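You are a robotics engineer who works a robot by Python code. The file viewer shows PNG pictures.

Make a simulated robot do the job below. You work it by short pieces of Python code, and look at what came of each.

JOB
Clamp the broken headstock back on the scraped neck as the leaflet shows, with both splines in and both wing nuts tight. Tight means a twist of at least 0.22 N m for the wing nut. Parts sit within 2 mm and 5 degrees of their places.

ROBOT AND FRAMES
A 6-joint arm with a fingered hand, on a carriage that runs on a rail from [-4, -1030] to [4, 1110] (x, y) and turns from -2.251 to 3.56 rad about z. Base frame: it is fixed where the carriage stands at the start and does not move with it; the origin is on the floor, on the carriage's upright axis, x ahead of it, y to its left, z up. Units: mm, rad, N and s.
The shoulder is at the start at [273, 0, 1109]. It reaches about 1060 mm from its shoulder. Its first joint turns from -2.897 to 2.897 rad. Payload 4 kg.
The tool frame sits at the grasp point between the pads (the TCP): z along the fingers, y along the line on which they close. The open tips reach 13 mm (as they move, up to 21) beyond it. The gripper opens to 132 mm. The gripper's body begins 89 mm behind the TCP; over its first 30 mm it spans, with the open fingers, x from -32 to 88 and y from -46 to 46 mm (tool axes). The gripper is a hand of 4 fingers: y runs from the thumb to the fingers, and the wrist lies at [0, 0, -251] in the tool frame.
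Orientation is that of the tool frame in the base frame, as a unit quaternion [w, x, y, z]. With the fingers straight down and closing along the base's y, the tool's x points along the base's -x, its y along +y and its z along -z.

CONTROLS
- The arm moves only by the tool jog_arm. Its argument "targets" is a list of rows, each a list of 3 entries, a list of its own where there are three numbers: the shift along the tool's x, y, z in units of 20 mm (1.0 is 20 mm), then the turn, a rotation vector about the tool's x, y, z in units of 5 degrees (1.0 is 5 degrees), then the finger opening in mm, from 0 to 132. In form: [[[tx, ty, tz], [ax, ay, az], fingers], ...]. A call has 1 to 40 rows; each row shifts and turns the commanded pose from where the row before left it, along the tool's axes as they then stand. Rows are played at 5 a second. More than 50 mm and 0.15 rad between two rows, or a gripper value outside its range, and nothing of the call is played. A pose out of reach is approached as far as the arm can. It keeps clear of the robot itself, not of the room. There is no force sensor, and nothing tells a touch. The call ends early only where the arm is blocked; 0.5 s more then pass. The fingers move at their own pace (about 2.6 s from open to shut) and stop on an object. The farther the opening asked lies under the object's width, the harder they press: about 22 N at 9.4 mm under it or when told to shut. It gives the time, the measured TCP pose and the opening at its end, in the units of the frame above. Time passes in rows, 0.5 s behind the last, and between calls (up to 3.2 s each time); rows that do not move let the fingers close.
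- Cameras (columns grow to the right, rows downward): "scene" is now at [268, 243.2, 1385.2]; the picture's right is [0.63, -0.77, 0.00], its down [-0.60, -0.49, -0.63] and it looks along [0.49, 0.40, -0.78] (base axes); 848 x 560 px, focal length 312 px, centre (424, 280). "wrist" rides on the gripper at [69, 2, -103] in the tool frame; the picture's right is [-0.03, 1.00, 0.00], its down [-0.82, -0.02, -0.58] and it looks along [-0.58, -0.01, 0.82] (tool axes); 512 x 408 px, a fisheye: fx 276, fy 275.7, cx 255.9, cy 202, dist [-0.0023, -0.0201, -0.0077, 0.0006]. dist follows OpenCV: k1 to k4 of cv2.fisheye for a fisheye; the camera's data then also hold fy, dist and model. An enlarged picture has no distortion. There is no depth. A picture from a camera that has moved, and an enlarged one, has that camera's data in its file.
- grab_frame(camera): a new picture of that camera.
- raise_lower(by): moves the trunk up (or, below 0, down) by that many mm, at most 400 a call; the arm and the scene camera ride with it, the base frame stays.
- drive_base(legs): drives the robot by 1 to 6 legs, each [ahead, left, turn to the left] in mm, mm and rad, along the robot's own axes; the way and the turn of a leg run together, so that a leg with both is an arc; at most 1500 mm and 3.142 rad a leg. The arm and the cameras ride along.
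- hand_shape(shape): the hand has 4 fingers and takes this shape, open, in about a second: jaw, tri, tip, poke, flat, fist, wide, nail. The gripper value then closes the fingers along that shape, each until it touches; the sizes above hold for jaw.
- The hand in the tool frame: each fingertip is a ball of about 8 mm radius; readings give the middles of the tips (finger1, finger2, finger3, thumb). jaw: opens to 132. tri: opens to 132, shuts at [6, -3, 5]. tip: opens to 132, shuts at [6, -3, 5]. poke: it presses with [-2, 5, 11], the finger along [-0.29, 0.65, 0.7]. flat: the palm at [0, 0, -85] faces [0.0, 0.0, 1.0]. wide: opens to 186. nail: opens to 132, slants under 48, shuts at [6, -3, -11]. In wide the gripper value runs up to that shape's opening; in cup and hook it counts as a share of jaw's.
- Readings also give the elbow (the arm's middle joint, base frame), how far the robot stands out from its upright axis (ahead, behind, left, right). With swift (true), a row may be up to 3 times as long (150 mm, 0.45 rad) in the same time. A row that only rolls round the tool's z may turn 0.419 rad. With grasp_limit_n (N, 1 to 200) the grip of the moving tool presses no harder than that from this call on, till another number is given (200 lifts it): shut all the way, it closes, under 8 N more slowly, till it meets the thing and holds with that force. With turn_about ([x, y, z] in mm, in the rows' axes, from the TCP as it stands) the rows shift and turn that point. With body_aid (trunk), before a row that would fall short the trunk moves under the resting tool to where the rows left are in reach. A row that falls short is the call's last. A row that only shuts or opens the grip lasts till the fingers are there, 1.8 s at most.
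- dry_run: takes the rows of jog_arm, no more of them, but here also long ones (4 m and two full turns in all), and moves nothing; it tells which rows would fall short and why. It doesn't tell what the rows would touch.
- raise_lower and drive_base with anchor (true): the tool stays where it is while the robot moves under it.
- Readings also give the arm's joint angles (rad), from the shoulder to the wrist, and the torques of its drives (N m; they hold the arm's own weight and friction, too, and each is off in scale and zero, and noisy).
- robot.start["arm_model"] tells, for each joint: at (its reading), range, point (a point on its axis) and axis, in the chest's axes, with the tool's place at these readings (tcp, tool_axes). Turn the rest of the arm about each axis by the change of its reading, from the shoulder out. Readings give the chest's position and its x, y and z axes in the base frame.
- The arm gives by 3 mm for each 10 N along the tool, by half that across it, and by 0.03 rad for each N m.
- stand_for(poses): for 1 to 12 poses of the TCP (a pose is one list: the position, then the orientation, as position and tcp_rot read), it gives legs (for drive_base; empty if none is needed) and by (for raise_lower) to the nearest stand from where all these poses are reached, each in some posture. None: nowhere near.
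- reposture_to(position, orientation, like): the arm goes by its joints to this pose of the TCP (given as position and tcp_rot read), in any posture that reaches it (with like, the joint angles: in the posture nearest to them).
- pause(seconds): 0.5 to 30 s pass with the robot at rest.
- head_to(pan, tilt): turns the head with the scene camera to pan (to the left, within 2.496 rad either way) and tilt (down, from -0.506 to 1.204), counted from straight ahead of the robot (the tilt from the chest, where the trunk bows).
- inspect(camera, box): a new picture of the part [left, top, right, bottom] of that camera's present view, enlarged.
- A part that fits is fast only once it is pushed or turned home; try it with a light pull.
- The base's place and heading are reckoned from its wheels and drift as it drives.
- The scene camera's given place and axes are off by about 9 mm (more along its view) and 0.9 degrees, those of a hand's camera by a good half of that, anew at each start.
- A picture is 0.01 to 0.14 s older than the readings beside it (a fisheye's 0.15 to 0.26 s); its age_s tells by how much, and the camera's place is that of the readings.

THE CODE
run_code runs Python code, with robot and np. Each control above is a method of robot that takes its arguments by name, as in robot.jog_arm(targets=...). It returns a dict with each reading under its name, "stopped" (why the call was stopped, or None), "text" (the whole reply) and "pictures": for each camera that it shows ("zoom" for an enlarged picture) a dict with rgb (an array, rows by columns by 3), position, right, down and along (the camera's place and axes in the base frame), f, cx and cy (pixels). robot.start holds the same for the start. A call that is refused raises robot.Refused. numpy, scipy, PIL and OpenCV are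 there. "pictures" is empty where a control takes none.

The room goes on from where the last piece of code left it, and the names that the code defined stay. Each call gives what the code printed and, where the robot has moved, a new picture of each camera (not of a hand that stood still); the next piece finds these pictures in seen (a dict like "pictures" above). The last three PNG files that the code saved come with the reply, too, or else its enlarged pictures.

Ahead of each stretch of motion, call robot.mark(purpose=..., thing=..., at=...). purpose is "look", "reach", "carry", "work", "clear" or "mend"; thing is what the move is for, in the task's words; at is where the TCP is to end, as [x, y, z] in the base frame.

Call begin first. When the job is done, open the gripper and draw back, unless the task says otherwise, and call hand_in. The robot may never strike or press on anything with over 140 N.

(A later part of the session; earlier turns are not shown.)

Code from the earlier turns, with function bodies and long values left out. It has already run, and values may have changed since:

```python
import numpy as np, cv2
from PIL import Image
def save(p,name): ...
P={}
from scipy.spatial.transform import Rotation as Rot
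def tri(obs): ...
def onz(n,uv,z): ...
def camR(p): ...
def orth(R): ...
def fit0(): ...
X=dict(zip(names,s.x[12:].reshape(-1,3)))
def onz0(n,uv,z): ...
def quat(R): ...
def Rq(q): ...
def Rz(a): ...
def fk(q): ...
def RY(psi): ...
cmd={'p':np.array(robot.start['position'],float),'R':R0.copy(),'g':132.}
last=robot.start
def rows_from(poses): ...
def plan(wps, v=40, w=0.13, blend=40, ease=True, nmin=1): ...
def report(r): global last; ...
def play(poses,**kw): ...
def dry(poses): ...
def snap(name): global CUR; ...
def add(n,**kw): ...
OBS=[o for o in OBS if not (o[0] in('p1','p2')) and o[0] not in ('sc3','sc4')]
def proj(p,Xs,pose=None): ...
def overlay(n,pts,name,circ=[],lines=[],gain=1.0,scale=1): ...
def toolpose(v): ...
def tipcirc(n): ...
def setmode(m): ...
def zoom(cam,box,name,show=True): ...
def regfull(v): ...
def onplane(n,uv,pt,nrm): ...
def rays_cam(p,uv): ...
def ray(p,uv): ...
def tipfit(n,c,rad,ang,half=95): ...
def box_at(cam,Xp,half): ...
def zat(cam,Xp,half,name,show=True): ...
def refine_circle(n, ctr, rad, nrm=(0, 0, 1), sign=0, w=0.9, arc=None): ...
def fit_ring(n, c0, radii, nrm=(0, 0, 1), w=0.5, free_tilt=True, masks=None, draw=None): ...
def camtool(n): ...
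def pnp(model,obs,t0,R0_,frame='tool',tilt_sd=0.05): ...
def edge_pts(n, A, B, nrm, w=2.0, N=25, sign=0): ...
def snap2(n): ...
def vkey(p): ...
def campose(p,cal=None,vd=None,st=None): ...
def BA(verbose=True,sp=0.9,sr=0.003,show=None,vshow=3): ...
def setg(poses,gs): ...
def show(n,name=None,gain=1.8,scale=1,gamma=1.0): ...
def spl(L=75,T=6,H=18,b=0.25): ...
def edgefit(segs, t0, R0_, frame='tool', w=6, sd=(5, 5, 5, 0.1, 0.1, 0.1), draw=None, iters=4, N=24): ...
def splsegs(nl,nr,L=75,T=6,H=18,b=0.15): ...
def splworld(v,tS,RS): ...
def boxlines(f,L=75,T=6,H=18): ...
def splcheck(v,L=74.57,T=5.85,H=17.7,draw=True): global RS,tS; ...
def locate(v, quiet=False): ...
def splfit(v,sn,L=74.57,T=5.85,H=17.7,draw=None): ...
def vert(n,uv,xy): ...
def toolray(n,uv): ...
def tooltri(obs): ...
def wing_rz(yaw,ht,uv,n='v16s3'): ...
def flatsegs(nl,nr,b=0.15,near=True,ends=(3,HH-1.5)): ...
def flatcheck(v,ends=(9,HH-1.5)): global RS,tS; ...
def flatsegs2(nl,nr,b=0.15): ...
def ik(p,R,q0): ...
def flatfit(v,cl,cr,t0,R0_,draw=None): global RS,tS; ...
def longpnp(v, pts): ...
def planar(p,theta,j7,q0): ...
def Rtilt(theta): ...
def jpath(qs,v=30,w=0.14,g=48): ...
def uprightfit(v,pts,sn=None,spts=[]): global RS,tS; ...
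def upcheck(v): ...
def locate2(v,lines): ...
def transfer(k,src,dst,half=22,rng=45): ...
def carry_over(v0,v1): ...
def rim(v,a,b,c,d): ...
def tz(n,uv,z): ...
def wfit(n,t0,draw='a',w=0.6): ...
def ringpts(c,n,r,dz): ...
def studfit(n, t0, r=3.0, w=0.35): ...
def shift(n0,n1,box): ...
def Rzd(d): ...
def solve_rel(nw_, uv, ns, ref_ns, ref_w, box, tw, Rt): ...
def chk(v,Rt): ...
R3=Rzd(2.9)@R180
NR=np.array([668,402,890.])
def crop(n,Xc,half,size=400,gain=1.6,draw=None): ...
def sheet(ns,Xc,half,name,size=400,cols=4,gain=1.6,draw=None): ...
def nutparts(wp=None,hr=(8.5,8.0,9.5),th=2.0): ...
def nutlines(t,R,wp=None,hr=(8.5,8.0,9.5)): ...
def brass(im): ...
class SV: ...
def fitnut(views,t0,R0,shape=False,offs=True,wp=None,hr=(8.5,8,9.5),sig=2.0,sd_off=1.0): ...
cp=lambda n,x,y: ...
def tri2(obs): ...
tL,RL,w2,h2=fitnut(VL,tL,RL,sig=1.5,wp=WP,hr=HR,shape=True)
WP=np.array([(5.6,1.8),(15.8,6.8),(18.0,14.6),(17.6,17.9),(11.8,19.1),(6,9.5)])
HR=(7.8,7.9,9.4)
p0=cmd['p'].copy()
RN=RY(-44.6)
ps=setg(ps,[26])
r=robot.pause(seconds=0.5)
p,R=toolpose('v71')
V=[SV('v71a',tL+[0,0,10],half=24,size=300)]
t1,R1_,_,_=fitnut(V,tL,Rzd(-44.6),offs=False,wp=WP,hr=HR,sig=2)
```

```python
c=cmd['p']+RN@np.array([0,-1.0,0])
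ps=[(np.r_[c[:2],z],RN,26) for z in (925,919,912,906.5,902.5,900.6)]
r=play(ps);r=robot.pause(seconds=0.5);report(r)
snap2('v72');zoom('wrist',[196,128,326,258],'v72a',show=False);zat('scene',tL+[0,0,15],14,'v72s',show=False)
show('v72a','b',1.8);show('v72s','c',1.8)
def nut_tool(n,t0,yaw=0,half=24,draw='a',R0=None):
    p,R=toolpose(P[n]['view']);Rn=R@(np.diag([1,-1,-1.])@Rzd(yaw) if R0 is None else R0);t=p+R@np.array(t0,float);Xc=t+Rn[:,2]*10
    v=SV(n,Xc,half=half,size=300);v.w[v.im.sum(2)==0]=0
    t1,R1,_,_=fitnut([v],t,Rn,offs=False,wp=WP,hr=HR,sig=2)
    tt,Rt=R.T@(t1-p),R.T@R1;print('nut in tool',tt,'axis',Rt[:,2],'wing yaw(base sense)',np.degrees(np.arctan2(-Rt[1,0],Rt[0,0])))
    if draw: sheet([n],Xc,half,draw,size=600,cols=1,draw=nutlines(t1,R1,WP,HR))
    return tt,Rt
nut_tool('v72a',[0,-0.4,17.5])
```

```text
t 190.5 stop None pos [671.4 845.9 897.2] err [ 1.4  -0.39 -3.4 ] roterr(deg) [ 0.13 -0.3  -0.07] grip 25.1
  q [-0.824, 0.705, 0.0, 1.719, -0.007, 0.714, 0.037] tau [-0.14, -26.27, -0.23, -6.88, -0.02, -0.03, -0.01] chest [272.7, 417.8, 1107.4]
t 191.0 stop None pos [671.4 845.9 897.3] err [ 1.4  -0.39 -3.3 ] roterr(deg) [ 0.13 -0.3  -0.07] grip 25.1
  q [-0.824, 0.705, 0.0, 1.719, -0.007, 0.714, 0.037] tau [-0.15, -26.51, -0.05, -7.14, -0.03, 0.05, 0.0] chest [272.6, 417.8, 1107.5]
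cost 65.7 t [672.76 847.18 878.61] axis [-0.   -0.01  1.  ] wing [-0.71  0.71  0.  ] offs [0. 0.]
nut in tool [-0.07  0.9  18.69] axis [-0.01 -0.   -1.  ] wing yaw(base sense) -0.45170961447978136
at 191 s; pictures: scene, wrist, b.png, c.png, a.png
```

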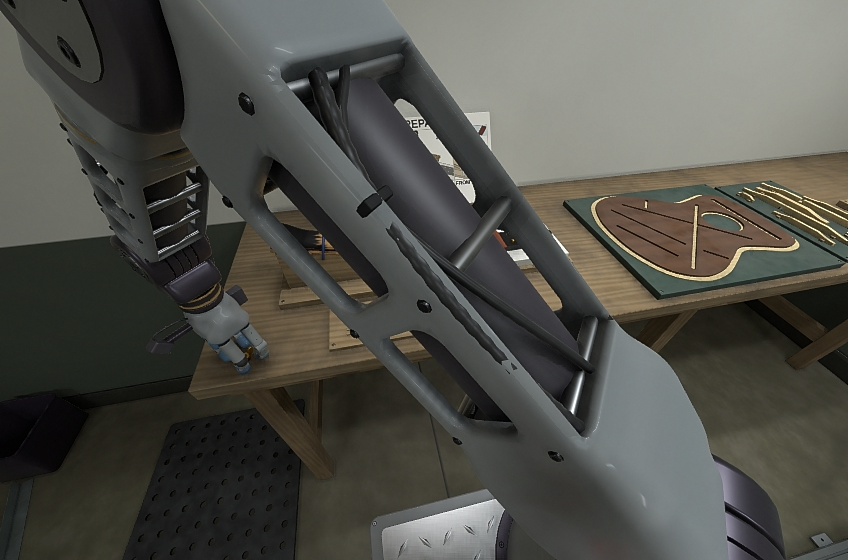

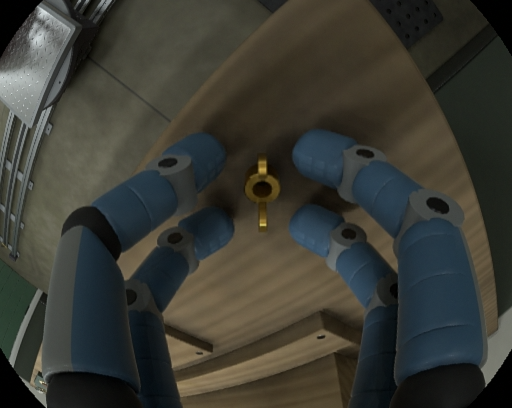

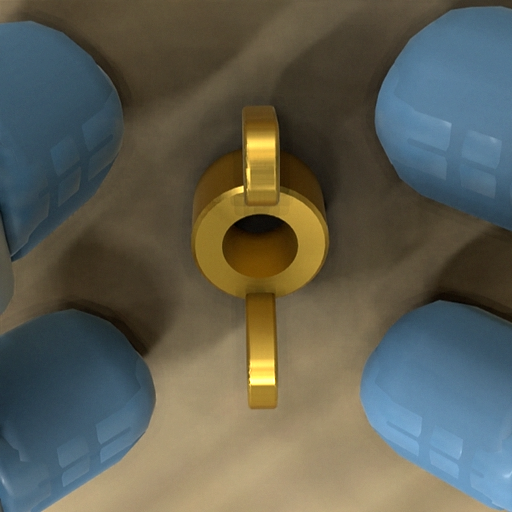

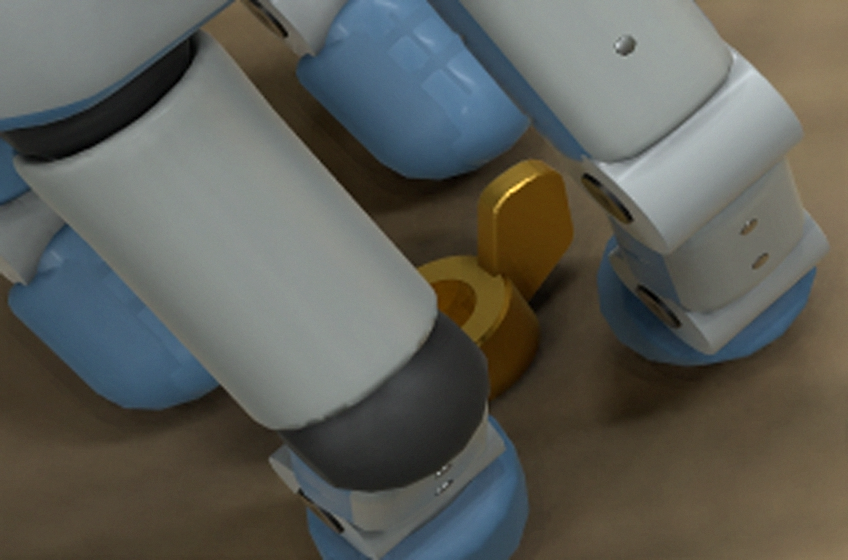

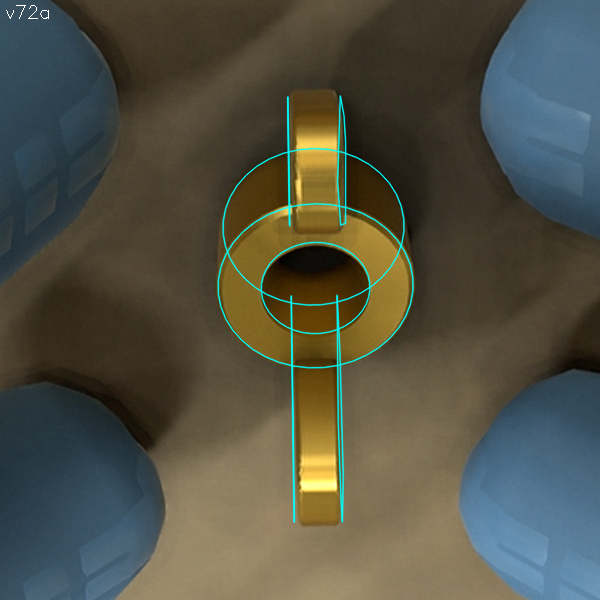

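```python
r=play([(cmd['p'],RN,0)]*3,grasp_limit_n=12);print(r['fingertips'])
snap2('v73');zoom('wrist',[196,128,326,258],'v73a',show=False);show('v73a','b',1.8)
f=np.array(r['fingertips'])
robot.mark(purpose='carry',thing='wing nut',at=[906.5,311.7,1000])
p0=cmd['p'].copy();r=play([(p0+[0,0,z],RN,0) for z in (2,6,12,18)]);print(r['fingertips'])
snap2('v74');zoom('wrist',[196,128,326,258],'v74a',show=False);zat('scene',tL+[0,0,30],14,'v74s',show=False)
show('v74a','a',1.8,2);show('v74s','c',1.8)
```

```text
t 193.1 stop None pos [671.3 845.9 897.2] err [ 1.3  -0.39 -3.4 ] roterr(deg) [ 0.13 -0.3  -0.07] grip 0.0
  q [-0.824, 0.705, 0.0, 1.719, -0.007, 0.714, 0.037] tau [-0.22, -26.57, -0.17, -7.24, -0.02, 0.03, 0.01] chest [272.6, 417.8, 1107.5]
[[17.5, 6.8, 5.5], [-18.2, 7.2, 4.2], [-17.5, -7.4, 4.8], [18.1, -6.9, 5.4]]
t 194.3 stop None pos [672.1 847.1 914.1] err [ 2.1   0.81 -4.5 ] roterr(deg) [ 0.13 -0.3  -0.07] grip 0.0
  q [-0.826, 0.679, 0.0, 1.712, -0.007, 0.745, 0.038] tau [-0.25, -26.58, 0.03, -7.32, -0.05, 0.12, 0.06] chest [272.6, 417.8, 1107.5]
[[18.8, 7.8, 4.7], [-18.2, 7.2, 4.2], [-17.5, -7.4, 4.8], [19.2, -7.3, 5.4]]
at 194 s; pictures: scene, wrist, b.png, a.png, c.png
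```

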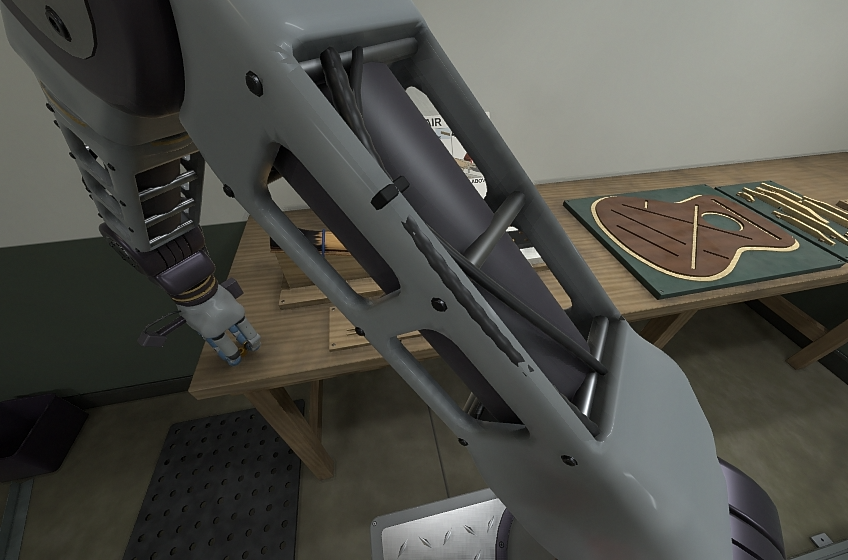

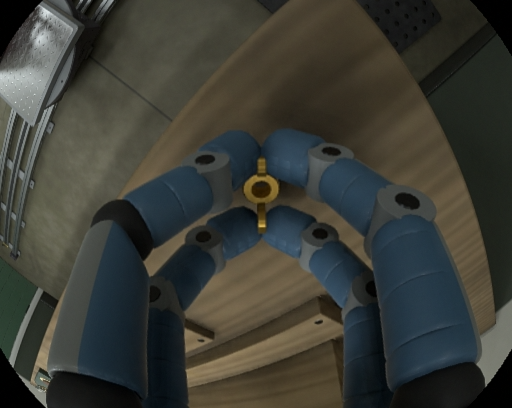

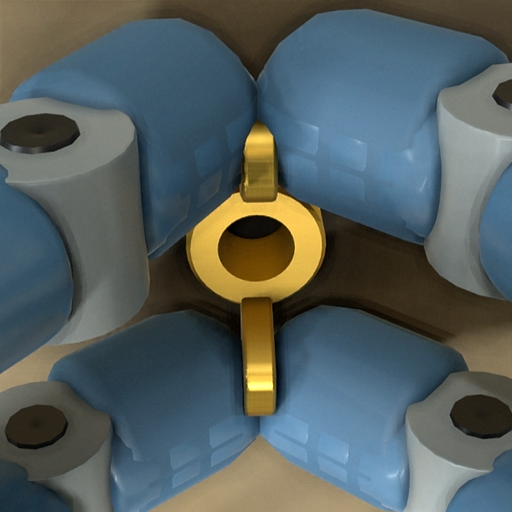

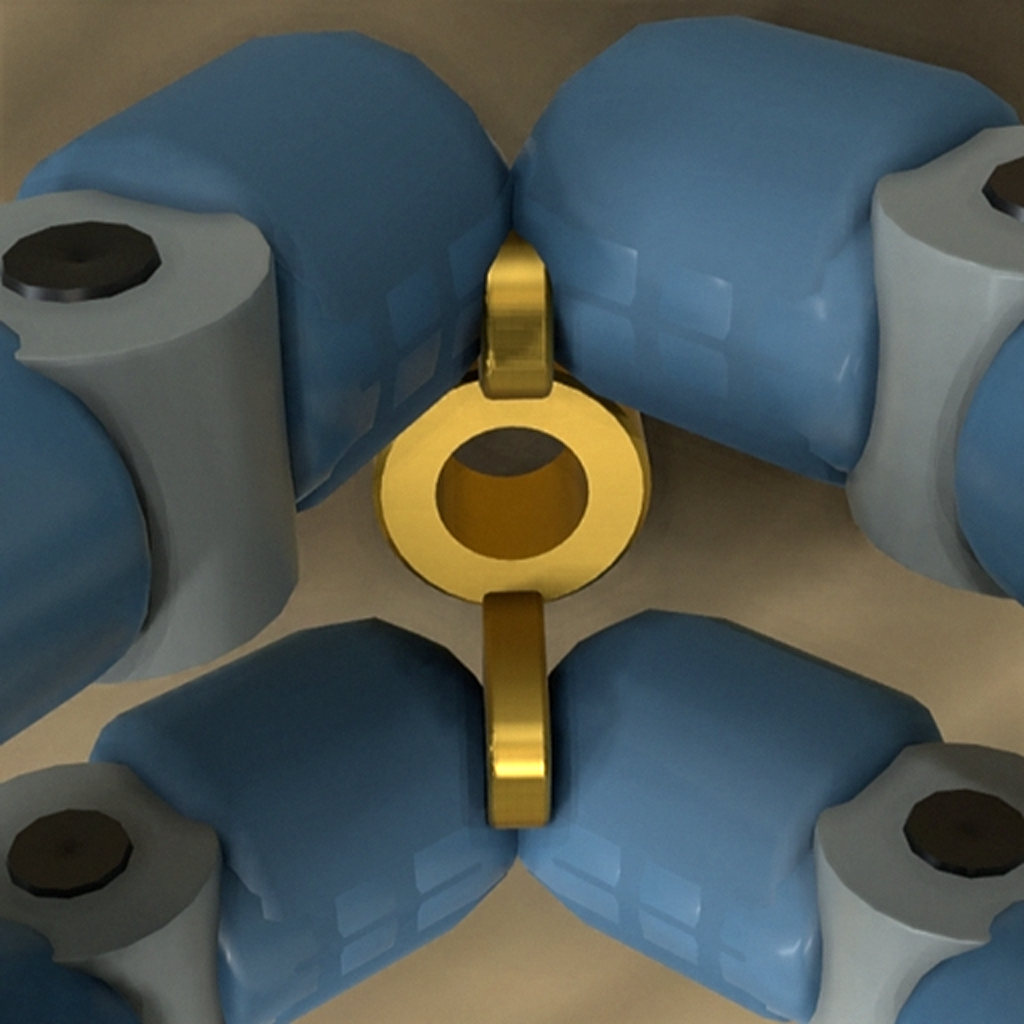

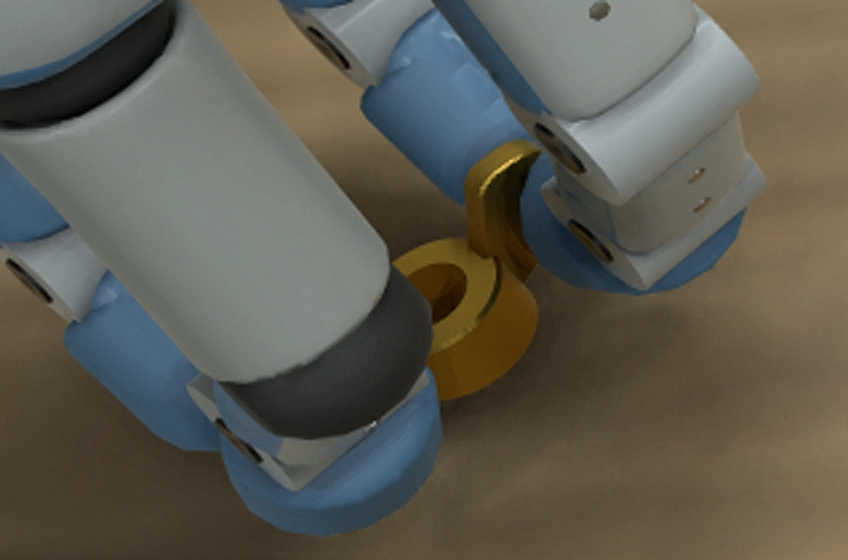

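```python
def bore(n,t0,draw='a',w=0.35):
    p,R=toolpose(P[n]['view']);t0=np.array(t0,float)
    def mk(j,uv):
        q=tz(n,uv,t0[2]);d=q-t0
        if j==0: return True
        if j==1: return abs(d[1])>3 and d[0]<3.5
        return np.hypot(d[0],d[1])<3.9
    c,nn,e=fit_ring(n,p+R@t0,[(4.4,0),(7.55,0),(4.4,-9.4)],w=w,masks=mk,draw=draw)
    t=R.T@(c-p);a=R.T@nn;print('hub top in tool',t,'axis',a,'tilt',np.degrees(np.arccos(-a[2])).round(1),'e',round(e,3));return t,a
t0=tz('v74a',(256,246.5),8.8);print(t0)
th,ah=bore('v74a',t0,w=0.6);th,ah=bore('v74a',th)
RS=RY(62)
TB=np.array([906.5,311.7,0])
ps=plan([((676,835,975),RY(-40),0),((715,500,1020),RY(20),0),((800,370,1030),RY(48),0),((906.5,311.7,1026),RS,0),((906.5,311.7,1008),RS,0)],v=36,w=0.13,blend=35);print(len(ps));d=dry(ps)
```

```text
[0.03 0.54 8.8 ]
hub top in tool [0.92 0.53 7.23] axis [ 0.03  0.02 -1.  ] tilt 1.9 e 0.03
hub top in tool [0.92 0.53 7.24] axis [ 0.03  0.02 -1.  ] tilt 1.9 e 0.035
22
22 rows: every row is in reach
fingertips at the last pose, as now bent (base frame): [[891.0, 299.0, 1003.0], [909.0, 330.0, 1004.0], [921.0, 323.0, 1004.0], [904.0, 291.0, 1003.0]]
at 194 s; pictures: scene, wrist, a.png
```

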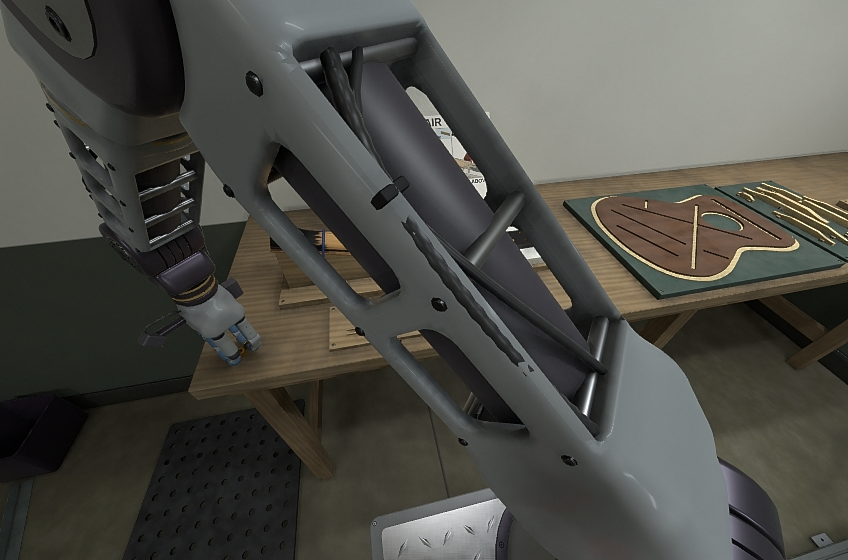

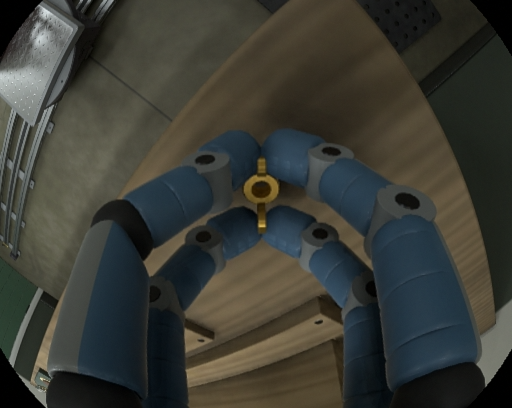

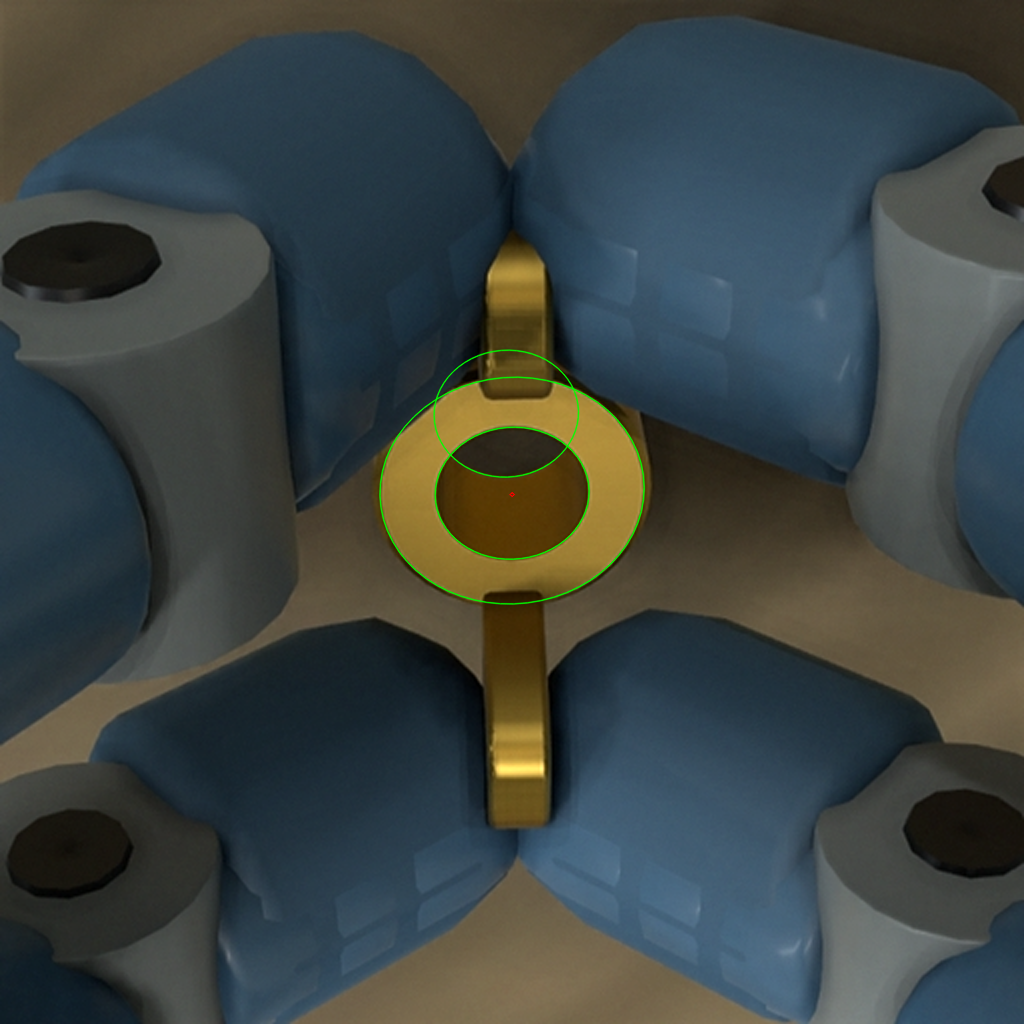

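```python
ps=plan([((676,835,975),RY(-40),0),((715,500,1020),RY(20),0),((800,370,1030),RY(48),0),((906.5,311.7,1026),RS,0),((906.5,311.7,1008),RS,0)],v=36,w=0.13,blend=35)
ps+=[(np.array([906.5,311.7,z]),RS,0) for z in (1005,1003.5)]
r=play(ps);r=robot.pause(seconds=0.5);report(r);print(r["joints allow a turn about the tool's z of"] if "joints allow a turn about the tool's z of" in r else r['text'])
snap2('v75');zoom('wrist',[196,98,326,228],'v75a',show=False);zat('scene',X['sB']+[0,0,6],12,'v75s',show=False)
show('v75a','a',1.8,2);show('v75s','c',1.8);show('v75_wrist','b',1.4,2)
```

```text
t 199.3 stop None pos [ 908.   311.6 1003.3] err [ 1.5 -0.1 -0.2] roterr(deg) [-0.04 -0.16  0.01] grip 0.0
  q [0.166, 0.682, 0.0, 1.428, -0.003, 1.026, -2.815] tau [-0.4, -27.88, -0.29, -8.51, -0.15, -0.06, 0.05] chest [272.6, 417.8, 1107.5]
t 199.8 stop None pos [ 908.   311.6 1003.5] err [ 1.5 -0.1  0. ] roterr(deg) [-0.24 -0.28 -0.25] grip 0.0
  q [0.166, 0.682, 0.0, 1.428, -0.003, 1.026, -2.815] tau [-0.12, -28.05, -0.18, -8.88, -0.08, 0.05, 0.0] chest [272.6, 417.8, 1107.5]
t: 199.8
position: [908.0, 311.6, 1003.5]
tcp_rot: [0.001, -0.513, 0.858, -0.003]
grip_width: 0.0
shape: jaw
fingertips: [[18.6, 7.4, 4.8], [-17.3, 7.0, 5.0], [-18.2, -7.4, 4.6], [18.3, -6.1, 5.2]]
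joint angles: [0.166, 0.682, 0.0, 1.428, -0.003, 1.026, -2.815]
joint torques: [-0.12, -28.05, -0.18, -8.88, -0.08, 0.05, 0.0]
elbow: [565.8, 368.5, 1413.9]
trunk travel left (down, up): [-425.0, 203.0]
robot x, y, heading: [-1.1, 419.7, -0.001]
stands out: [964.0, 300.0, 922.0, 1679.0]
chest position: [272.6, 417.8, 1107.5]
chest axes: [[1.0, 0.0001, 0.0], [-0.0001, 1.0, 0.0], [0.0, 0.0, 1.0]]
head pan, tilt: [-0.201, 0.782]
at 200 s; pictures: scene, wrist, a.png, c.png, b.png
```

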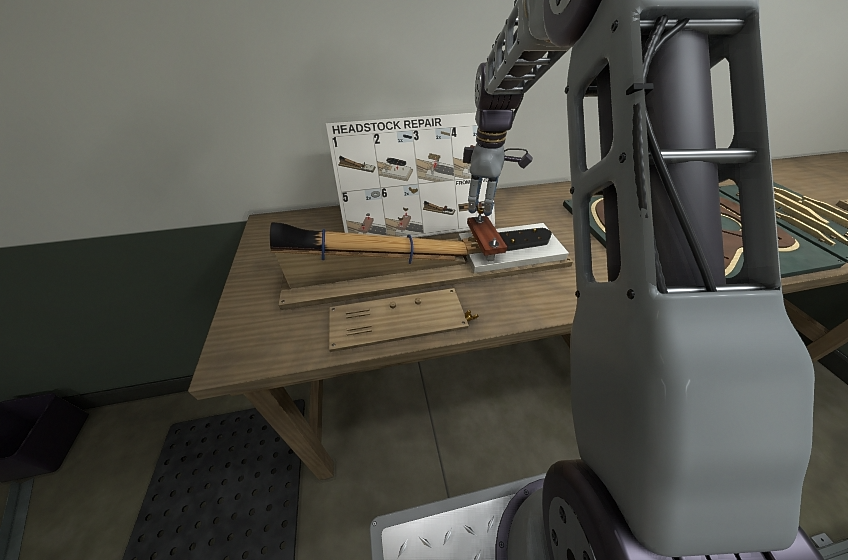

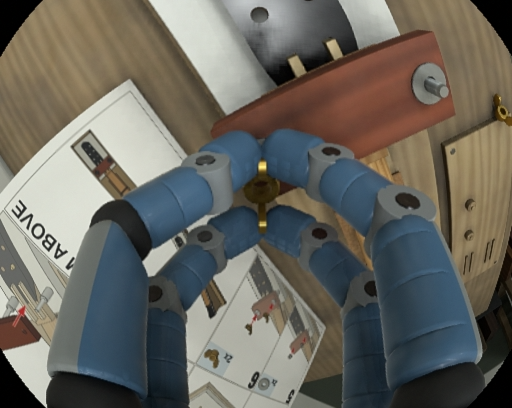

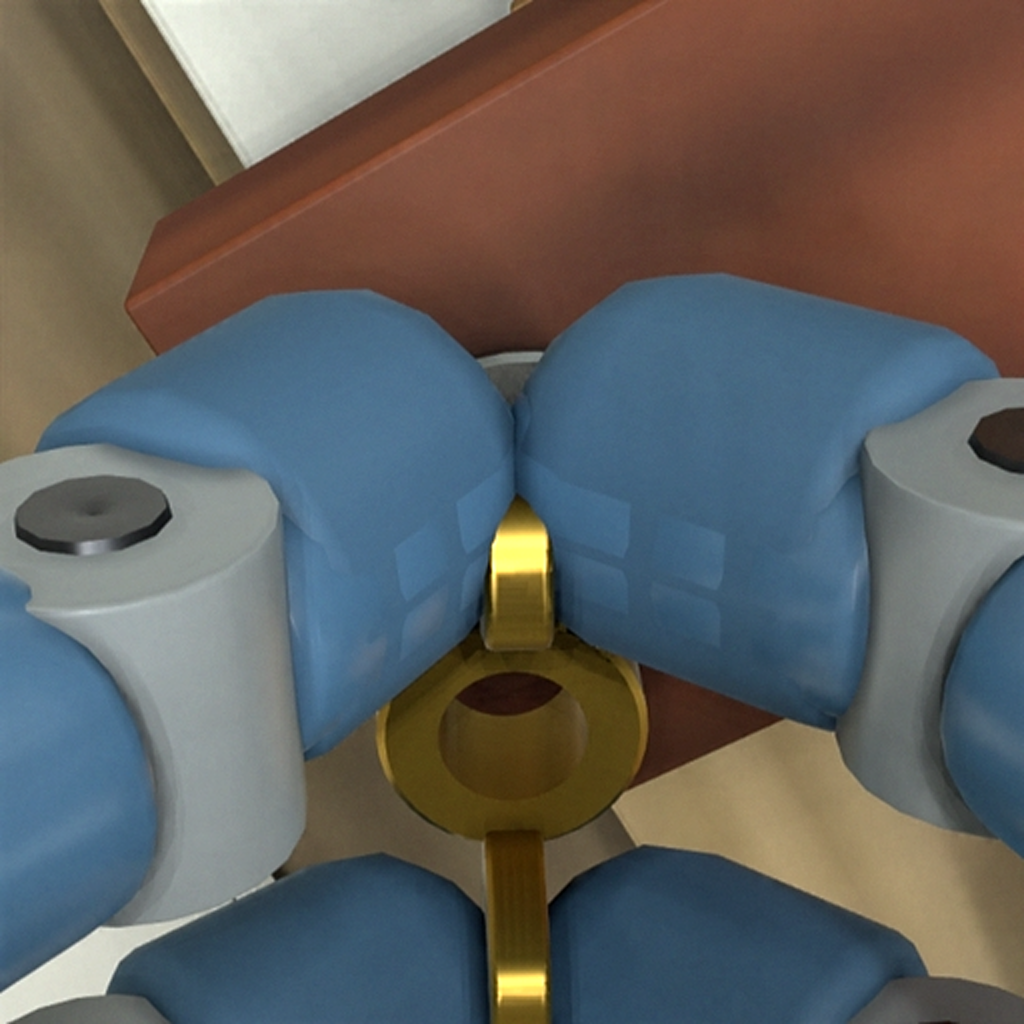

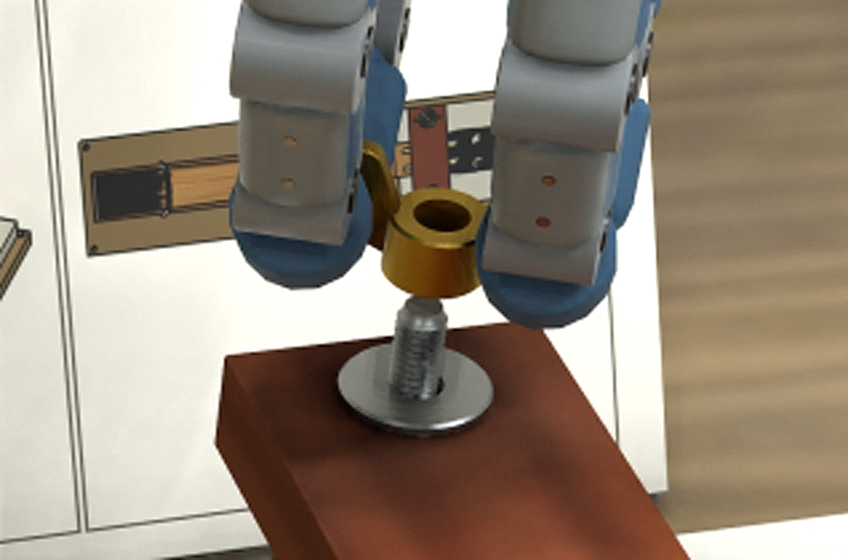

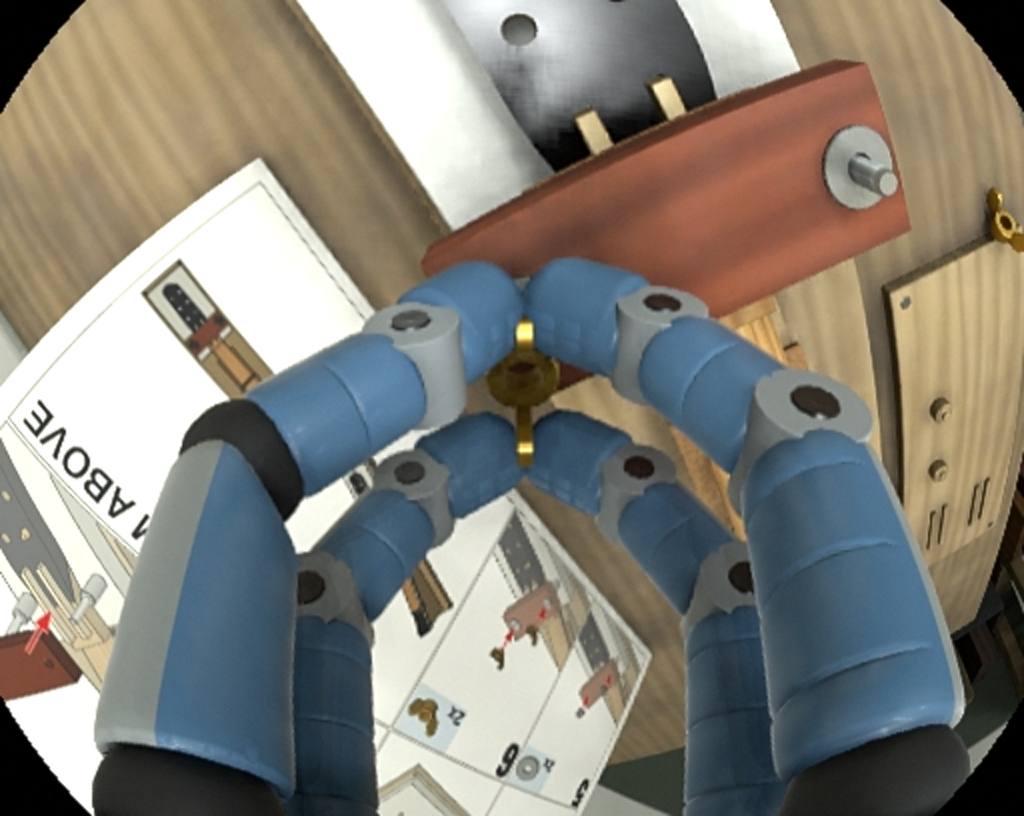

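```python
zoom('wrist',[229,0,289,60],'v75j',show=False);zoom('wrist',[400,55,470,125],'v75f',show=False);zoom('wrist',[430,135,500,205],'v75c',show=False);zoom('wrist',[110,55,170,115],'v75l',show=False)
ims=[]
for n in ['v75j','v75f','v75c','v75l']:
    im=np.clip(P[n]['rgb']*1.5,0,255).astype(np.uint8).copy()
    for k in X:
        u=proj(P[n],X[k])[0];o,R=campose(P[n])
        if (X[k]-o)@R[:,2]>0 and 0<u[0]<512 and 0<u[1]<512: cv2.circle(im,(int(u[0]),int(u[1])),3,(255,0,0),1);cv2.putText(im,k,(int(u[0])+6,int(u[1])),0,0.4,(255,0,0));print(n,k,u)
    ims.append(im)
Image.fromarray(np.vstack([np.hstack(ims[:2]),np.hstack(ims[2:])])).save('a.png')
```

```text
v75j m2a [462.09 441.76]
v75j m2b [399.3  482.99]
v75j j2 [248.52 142.78]
v75f sF [243.58 289.22]
v75f c1 [120.02 422.86]
v75f c1b [ 62.46 396.54]
v75c sc2 [132.44 203.43]
v75c pg1 [250.56 432.09]
v75c c1 [ 0.56 77.98]
v75l lf [198.6  219.25]
v75l lf2 [214.88 311.48]
at 200 s; pictures: a.png
```

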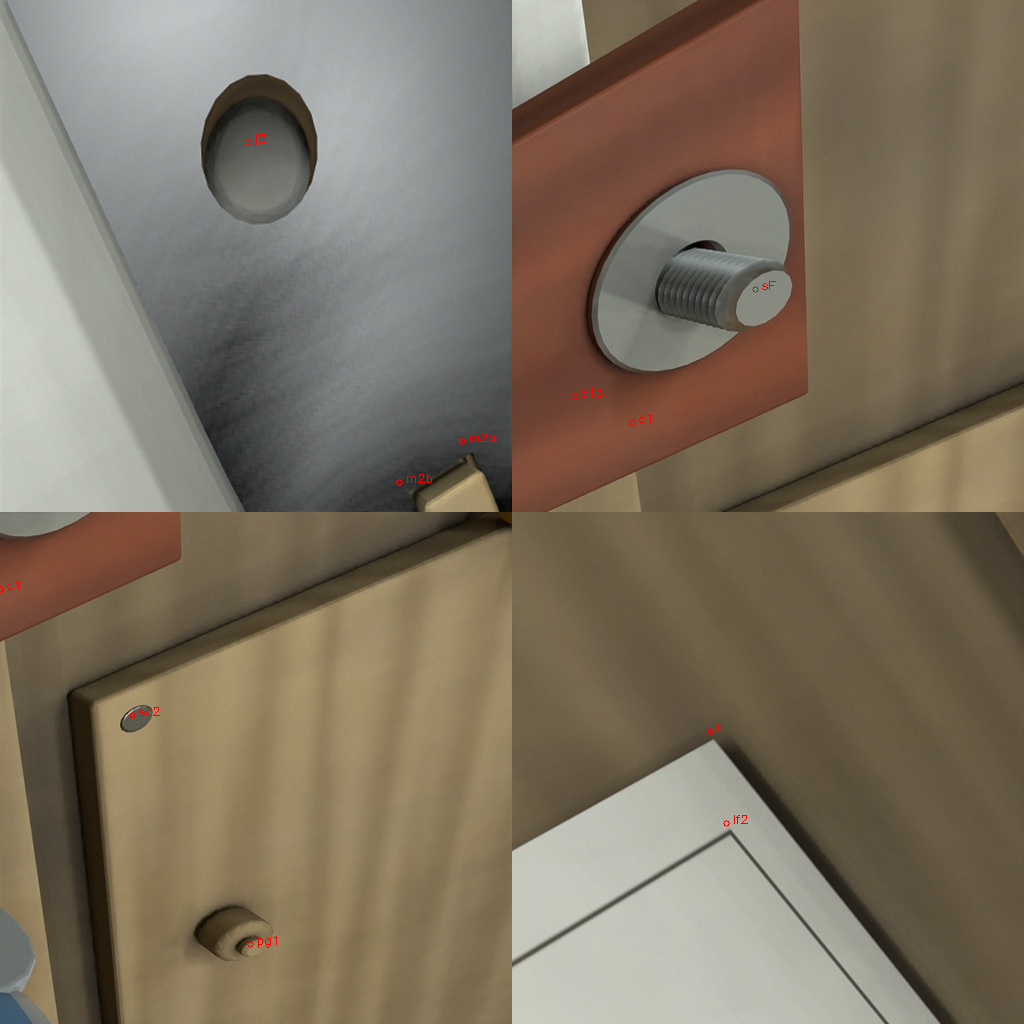

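```python
add('v75j',j2=(259.3,149));add('v75f',sF=(251.7,298));add('v75c',sc2=(136.5,206.5),pg1=(252,434.5));add('v75l',lf=(202,228),lf2=(218.5,320))
locate('v75');p,R=toolpose('v75');print(p,np.degrees(Rot.from_matrix(R@RS.T).as_rotvec()))
th,ah=bore('v75a',[0.3,0.5,8],w=0.5,draw=None)
for zt in (7.5,8.2,8.9):
    h=p+R@tz('v75a',(256,368),zt);print(zt,h,h[:2]-X['sB'][:2],proj(P['v75s'],h))
print('stud',proj(P['v75s'],X['sB']),proj(P['v75s'],X['sB']-[0,0,13.3]))
overlay('v75s',[],'a',[(X['sB'],3),(X['sB']-[0,0,13.3],4),(p+R@tz('v75a',(256,368),8.2),4.4),(p+R@tz('v75a',(256,368),8.2)-[0,0,9.4],7.8)],gain=1.6,scale=2)
```

```text
v75 corr [ 0.51 -1.16 -0.89] [ 0.1   0.1  -0.01] res {'j2': [-0.8, 3.4], 'sF': [1.1, -1.1], 'sc2': [-1.1, 0.1], 'pg1': [0.7, 0.0], 'lf': [0.1, -1.2], 'lf2': [0.1, -0.7]}
[ 909.1   311.1  1002.61] [-0.13 -0.18 -0.25]
hub top in tool [1.81 0.69 6.18] axis [-0.    0.03 -1.  ] tilt 1.6 e 0.045
7.5 [908.05 310.42 995.11] [ 1.54 -1.28] [[439.36 218.05]]
8.2 [908.25 310.82 994.41] [ 1.75 -0.89] [[435.85 221.66]]
8.9 [908.46 311.22 993.71] [ 1.95 -0.49] [[432.35 225.25]]
stud [[422.68 307.56]] [[412.   381.16]]
at 200 s; pictures: a.png
```

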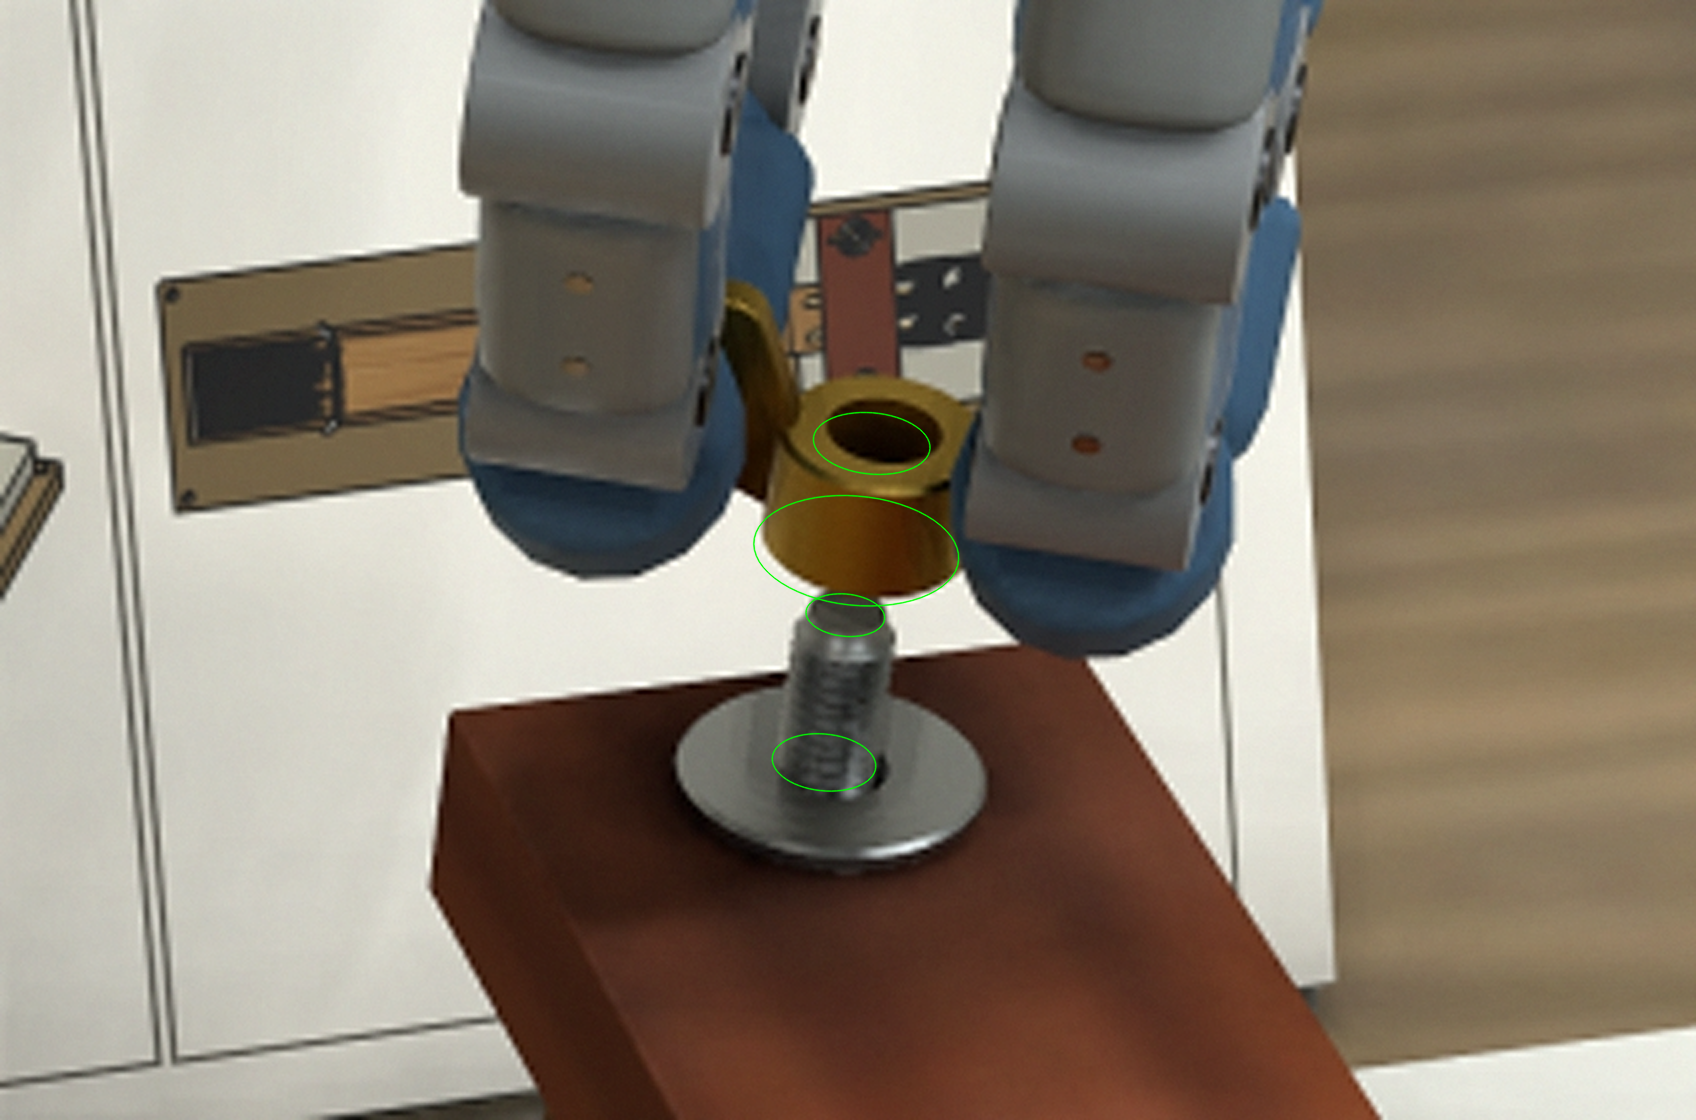

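```python
c=np.array([905.2,312.6])
r=play([(np.r_[cmd['p'][:2]*0.5+c*0.5,1002.6],RS,0)]+[(np.r_[c,z],RS,0) for z in (1001,999.6,998.8)]);r=robot.pause(seconds=0.5);report(r)
def look_nut(v,stud,gain=1.7):
    snap2(v);zoom('wrist',[196,98,326,228],v+'a',show=False);zat('scene',X[stud]+[0,0,6],12,v+'s',show=False)
look_nut('v76','sB')
zoom('wrist',[229,0,289,60],'v76j',show=False);zoom('wrist',[400,55,470,125],'v76f',show=False);zoom('wrist',[430,135,500,205],'v76c',show=False);zoom('wrist',[110,55,170,115],'v76l',show=False)
def track(n0,n1,k,half=40):
    uv=[o[2] for o in OBS if o[0]==k and o[1]==n0][0];x,y=int(uv[0]),int(uv[1]);s,q=shift(n0,n1,(max(x-half,0),max(y-half,0),x+half,y+half));return (uv[0]+s[0],uv[1]+s[1]),q
for a,k,hf in (('j','j2',85),('f','sF',40),('c','sc2',30),('c','pg1',30),('l','lf',30),('l','lf2',30)):
    uv,q=track('v75'+a,'v76'+a,k,hf);print(k,np.round(uv,1),round(float(q),2))
    if q>0.85: add('v76'+a,**{k:uv})
locate('v76');p,R=toolpose('v76');h=p+R@tz('v76a',(256,368),7.0);print(p,h,h-X['sB'],proj(P['v76s'],h),shift('v75s','v76s',(385,185,480,295)))
overlay('v76s',[],'a',[(X['sB'],3),(X['sB']+[0,0,h[2]-X['sB'][2]],4.4),(X['sB']+[0,0,h[2]-X['sB'][2]-9.4],7.8)],gain=1.6,scale=1);show('v76a','b',1.8)
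```

```text
t 201.0 stop None pos [907.1 311.4 998.9] err [ 1.9 -1.2  0.1] roterr(deg) [-0.24 -0.28 -0.25] grip 0.0
  q [0.168, 0.684, 0.0, 1.436, -0.003, 1.016, -2.815] tau [0.12, -27.47, -0.1, -8.9, 0.0, 0.12, -0.03] chest [272.6, 417.7, 1107.5]
t 201.5 stop None pos [907.2 311.4 999. ] err [ 2.  -1.2  0.2] roterr(deg) [-0.24 -0.28 -0.25] grip 0.0
  q [0.168, 0.684, 0.0, 1.436, -0.003, 1.016, -2.815] tau [-0.03, -27.92, -0.13, -8.67, -0.09, 0.02, 0.01] chest [272.6, 417.8, 1107.5]
j2 [247. 163.] 0.98
sF [260.7 314.8] 0.97
sc2 [140.9 217.7] 0.97
pg1 [257.2 446.5] 0.99
lf [182.6 244.4] 1.0
lf2 [199.6 337.5] 0.98
v76 corr [-0.13 -1.54 -0.18] [0.07 0.06 0.01] res {'j2': [-0.7, 4.5], 'sF': [1.2, -1.3], 'sc2': [-1.2, -0.1], 'pg1': [0.7, 0.1], 'lf': [0.1, -1.2], 'lf2': [-0.1, -0.7]}
[907.66 310.51 998.82] [906.37 309.58 991.82] [-0.13 -2.13 11.37] [[445.58 242.09]] (array([ 2.66, 28.  ]), np.float32(0.85560375))
at 202 s; pictures: scene, wrist, a.png, b.png
```

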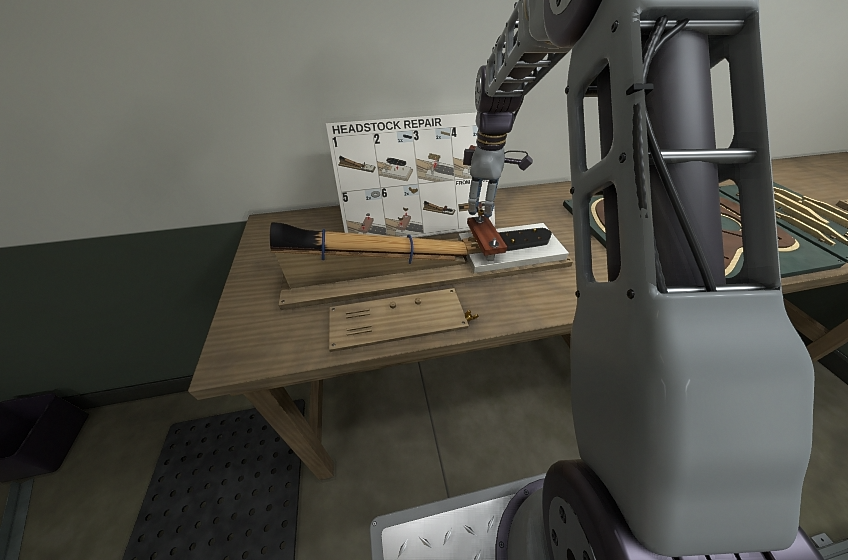

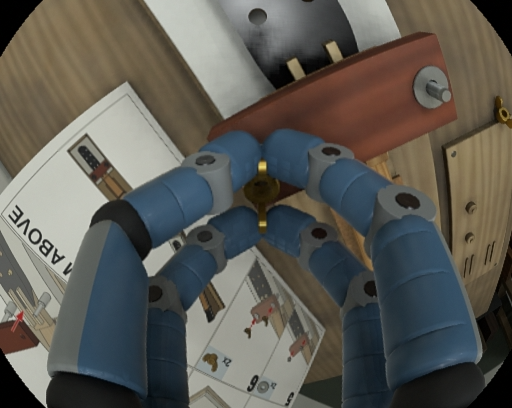

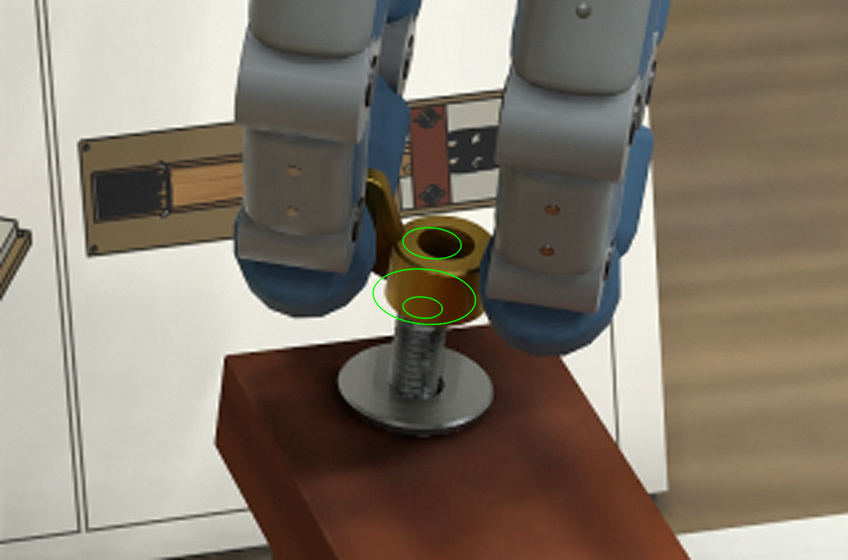

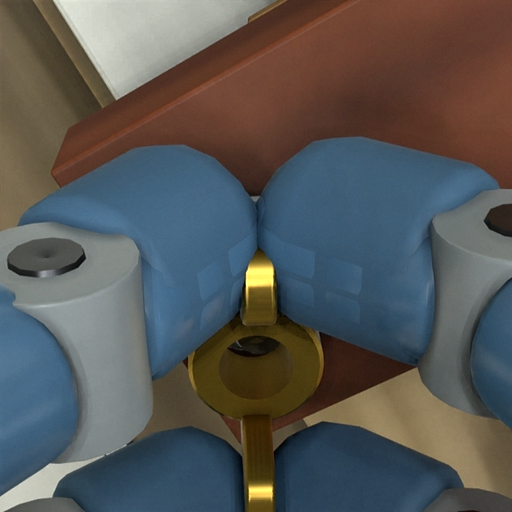

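```python
c=np.array([905.2,313.9])
r=play([(np.r_[c,z],RS,0) for z in (998.6,998,997.2,996.4,995.8)]);r=robot.pause(seconds=0.5);report(r)
def relook(v,v0,stud='sB'):
    look_nut(v,stud)
    zoom('wrist',[229,0,289,60],v+'j',show=False);zoom('wrist',[400,55,470,125],v+'f',show=False);zoom('wrist',[430,135,500,205],v+'c',show=False);zoom('wrist',[110,55,170,115],v+'l',show=False)
    for a,k,hf in (('j','j2',85),('f','sF',40),('c','sc2',30),('c','pg1',30),('l','lf',30),('l','lf2',30)):
        uv,q=track(v0+a,v+a,k,hf)
        if q>0.85: add(v+a,**{k:uv})
    locate(v,True);p,R=toolpose(v);h=p+R@tz(v+'a',(256,368),7.0);print(p,'hub top - stud',h-X[stud],'in hand shift',shift('v75a',v+'a',(215,330,300,440)))
    overlay(v+'s',[],'a',[(X[stud]+[0,0,h[2]-X[stud][2]],4.4),(X[stud]+[0,0,h[2]-X[stud][2]-9.4],7.8)],gain=1.6,scale=1);show(v+'a','b',2.0)
relook('v77','v76')
```

```text
t 202.9 stop None pos [907.4 312.9 995. ] err [ 2.2 -1.  -0.8] roterr(deg) [-0.24 -0.28 -0.25] grip 0.0
  q [0.164, 0.686, 0.0, 1.442, -0.003, 1.009, -2.812] tau [-0.09, -27.64, -0.01, -8.24, 0.0, 0.0, -0.02] chest [272.7, 417.8, 1107.4]
t 203.4 stop None pos [907.3 312.9 995.1] err [ 2.1 -1.  -0.7] roterr(deg) [-0.24 -0.28 -0.25] grip 0.0
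  q [0.164, 0.686, 0.0, 1.443, -0.003, 1.009, -2.812] tau [-0.33, -27.92, -0.02, -8.6, -0.06, 0.1, 0.0] chest [272.6, 417.8, 1107.4]
v77 corr [-0.51 -0.93  0.44] [-0.05  0.09 -0.06] res {'j2': [-0.7, 8.0]}
[907.38 312.62 995.54] hub top - stud [-0.37  0.3   8.09] in hand shift (array([0.8 , 0.24]), np.float32(0.63853085))
at 203 s; pictures: scene, wrist, a.png, b.png
```

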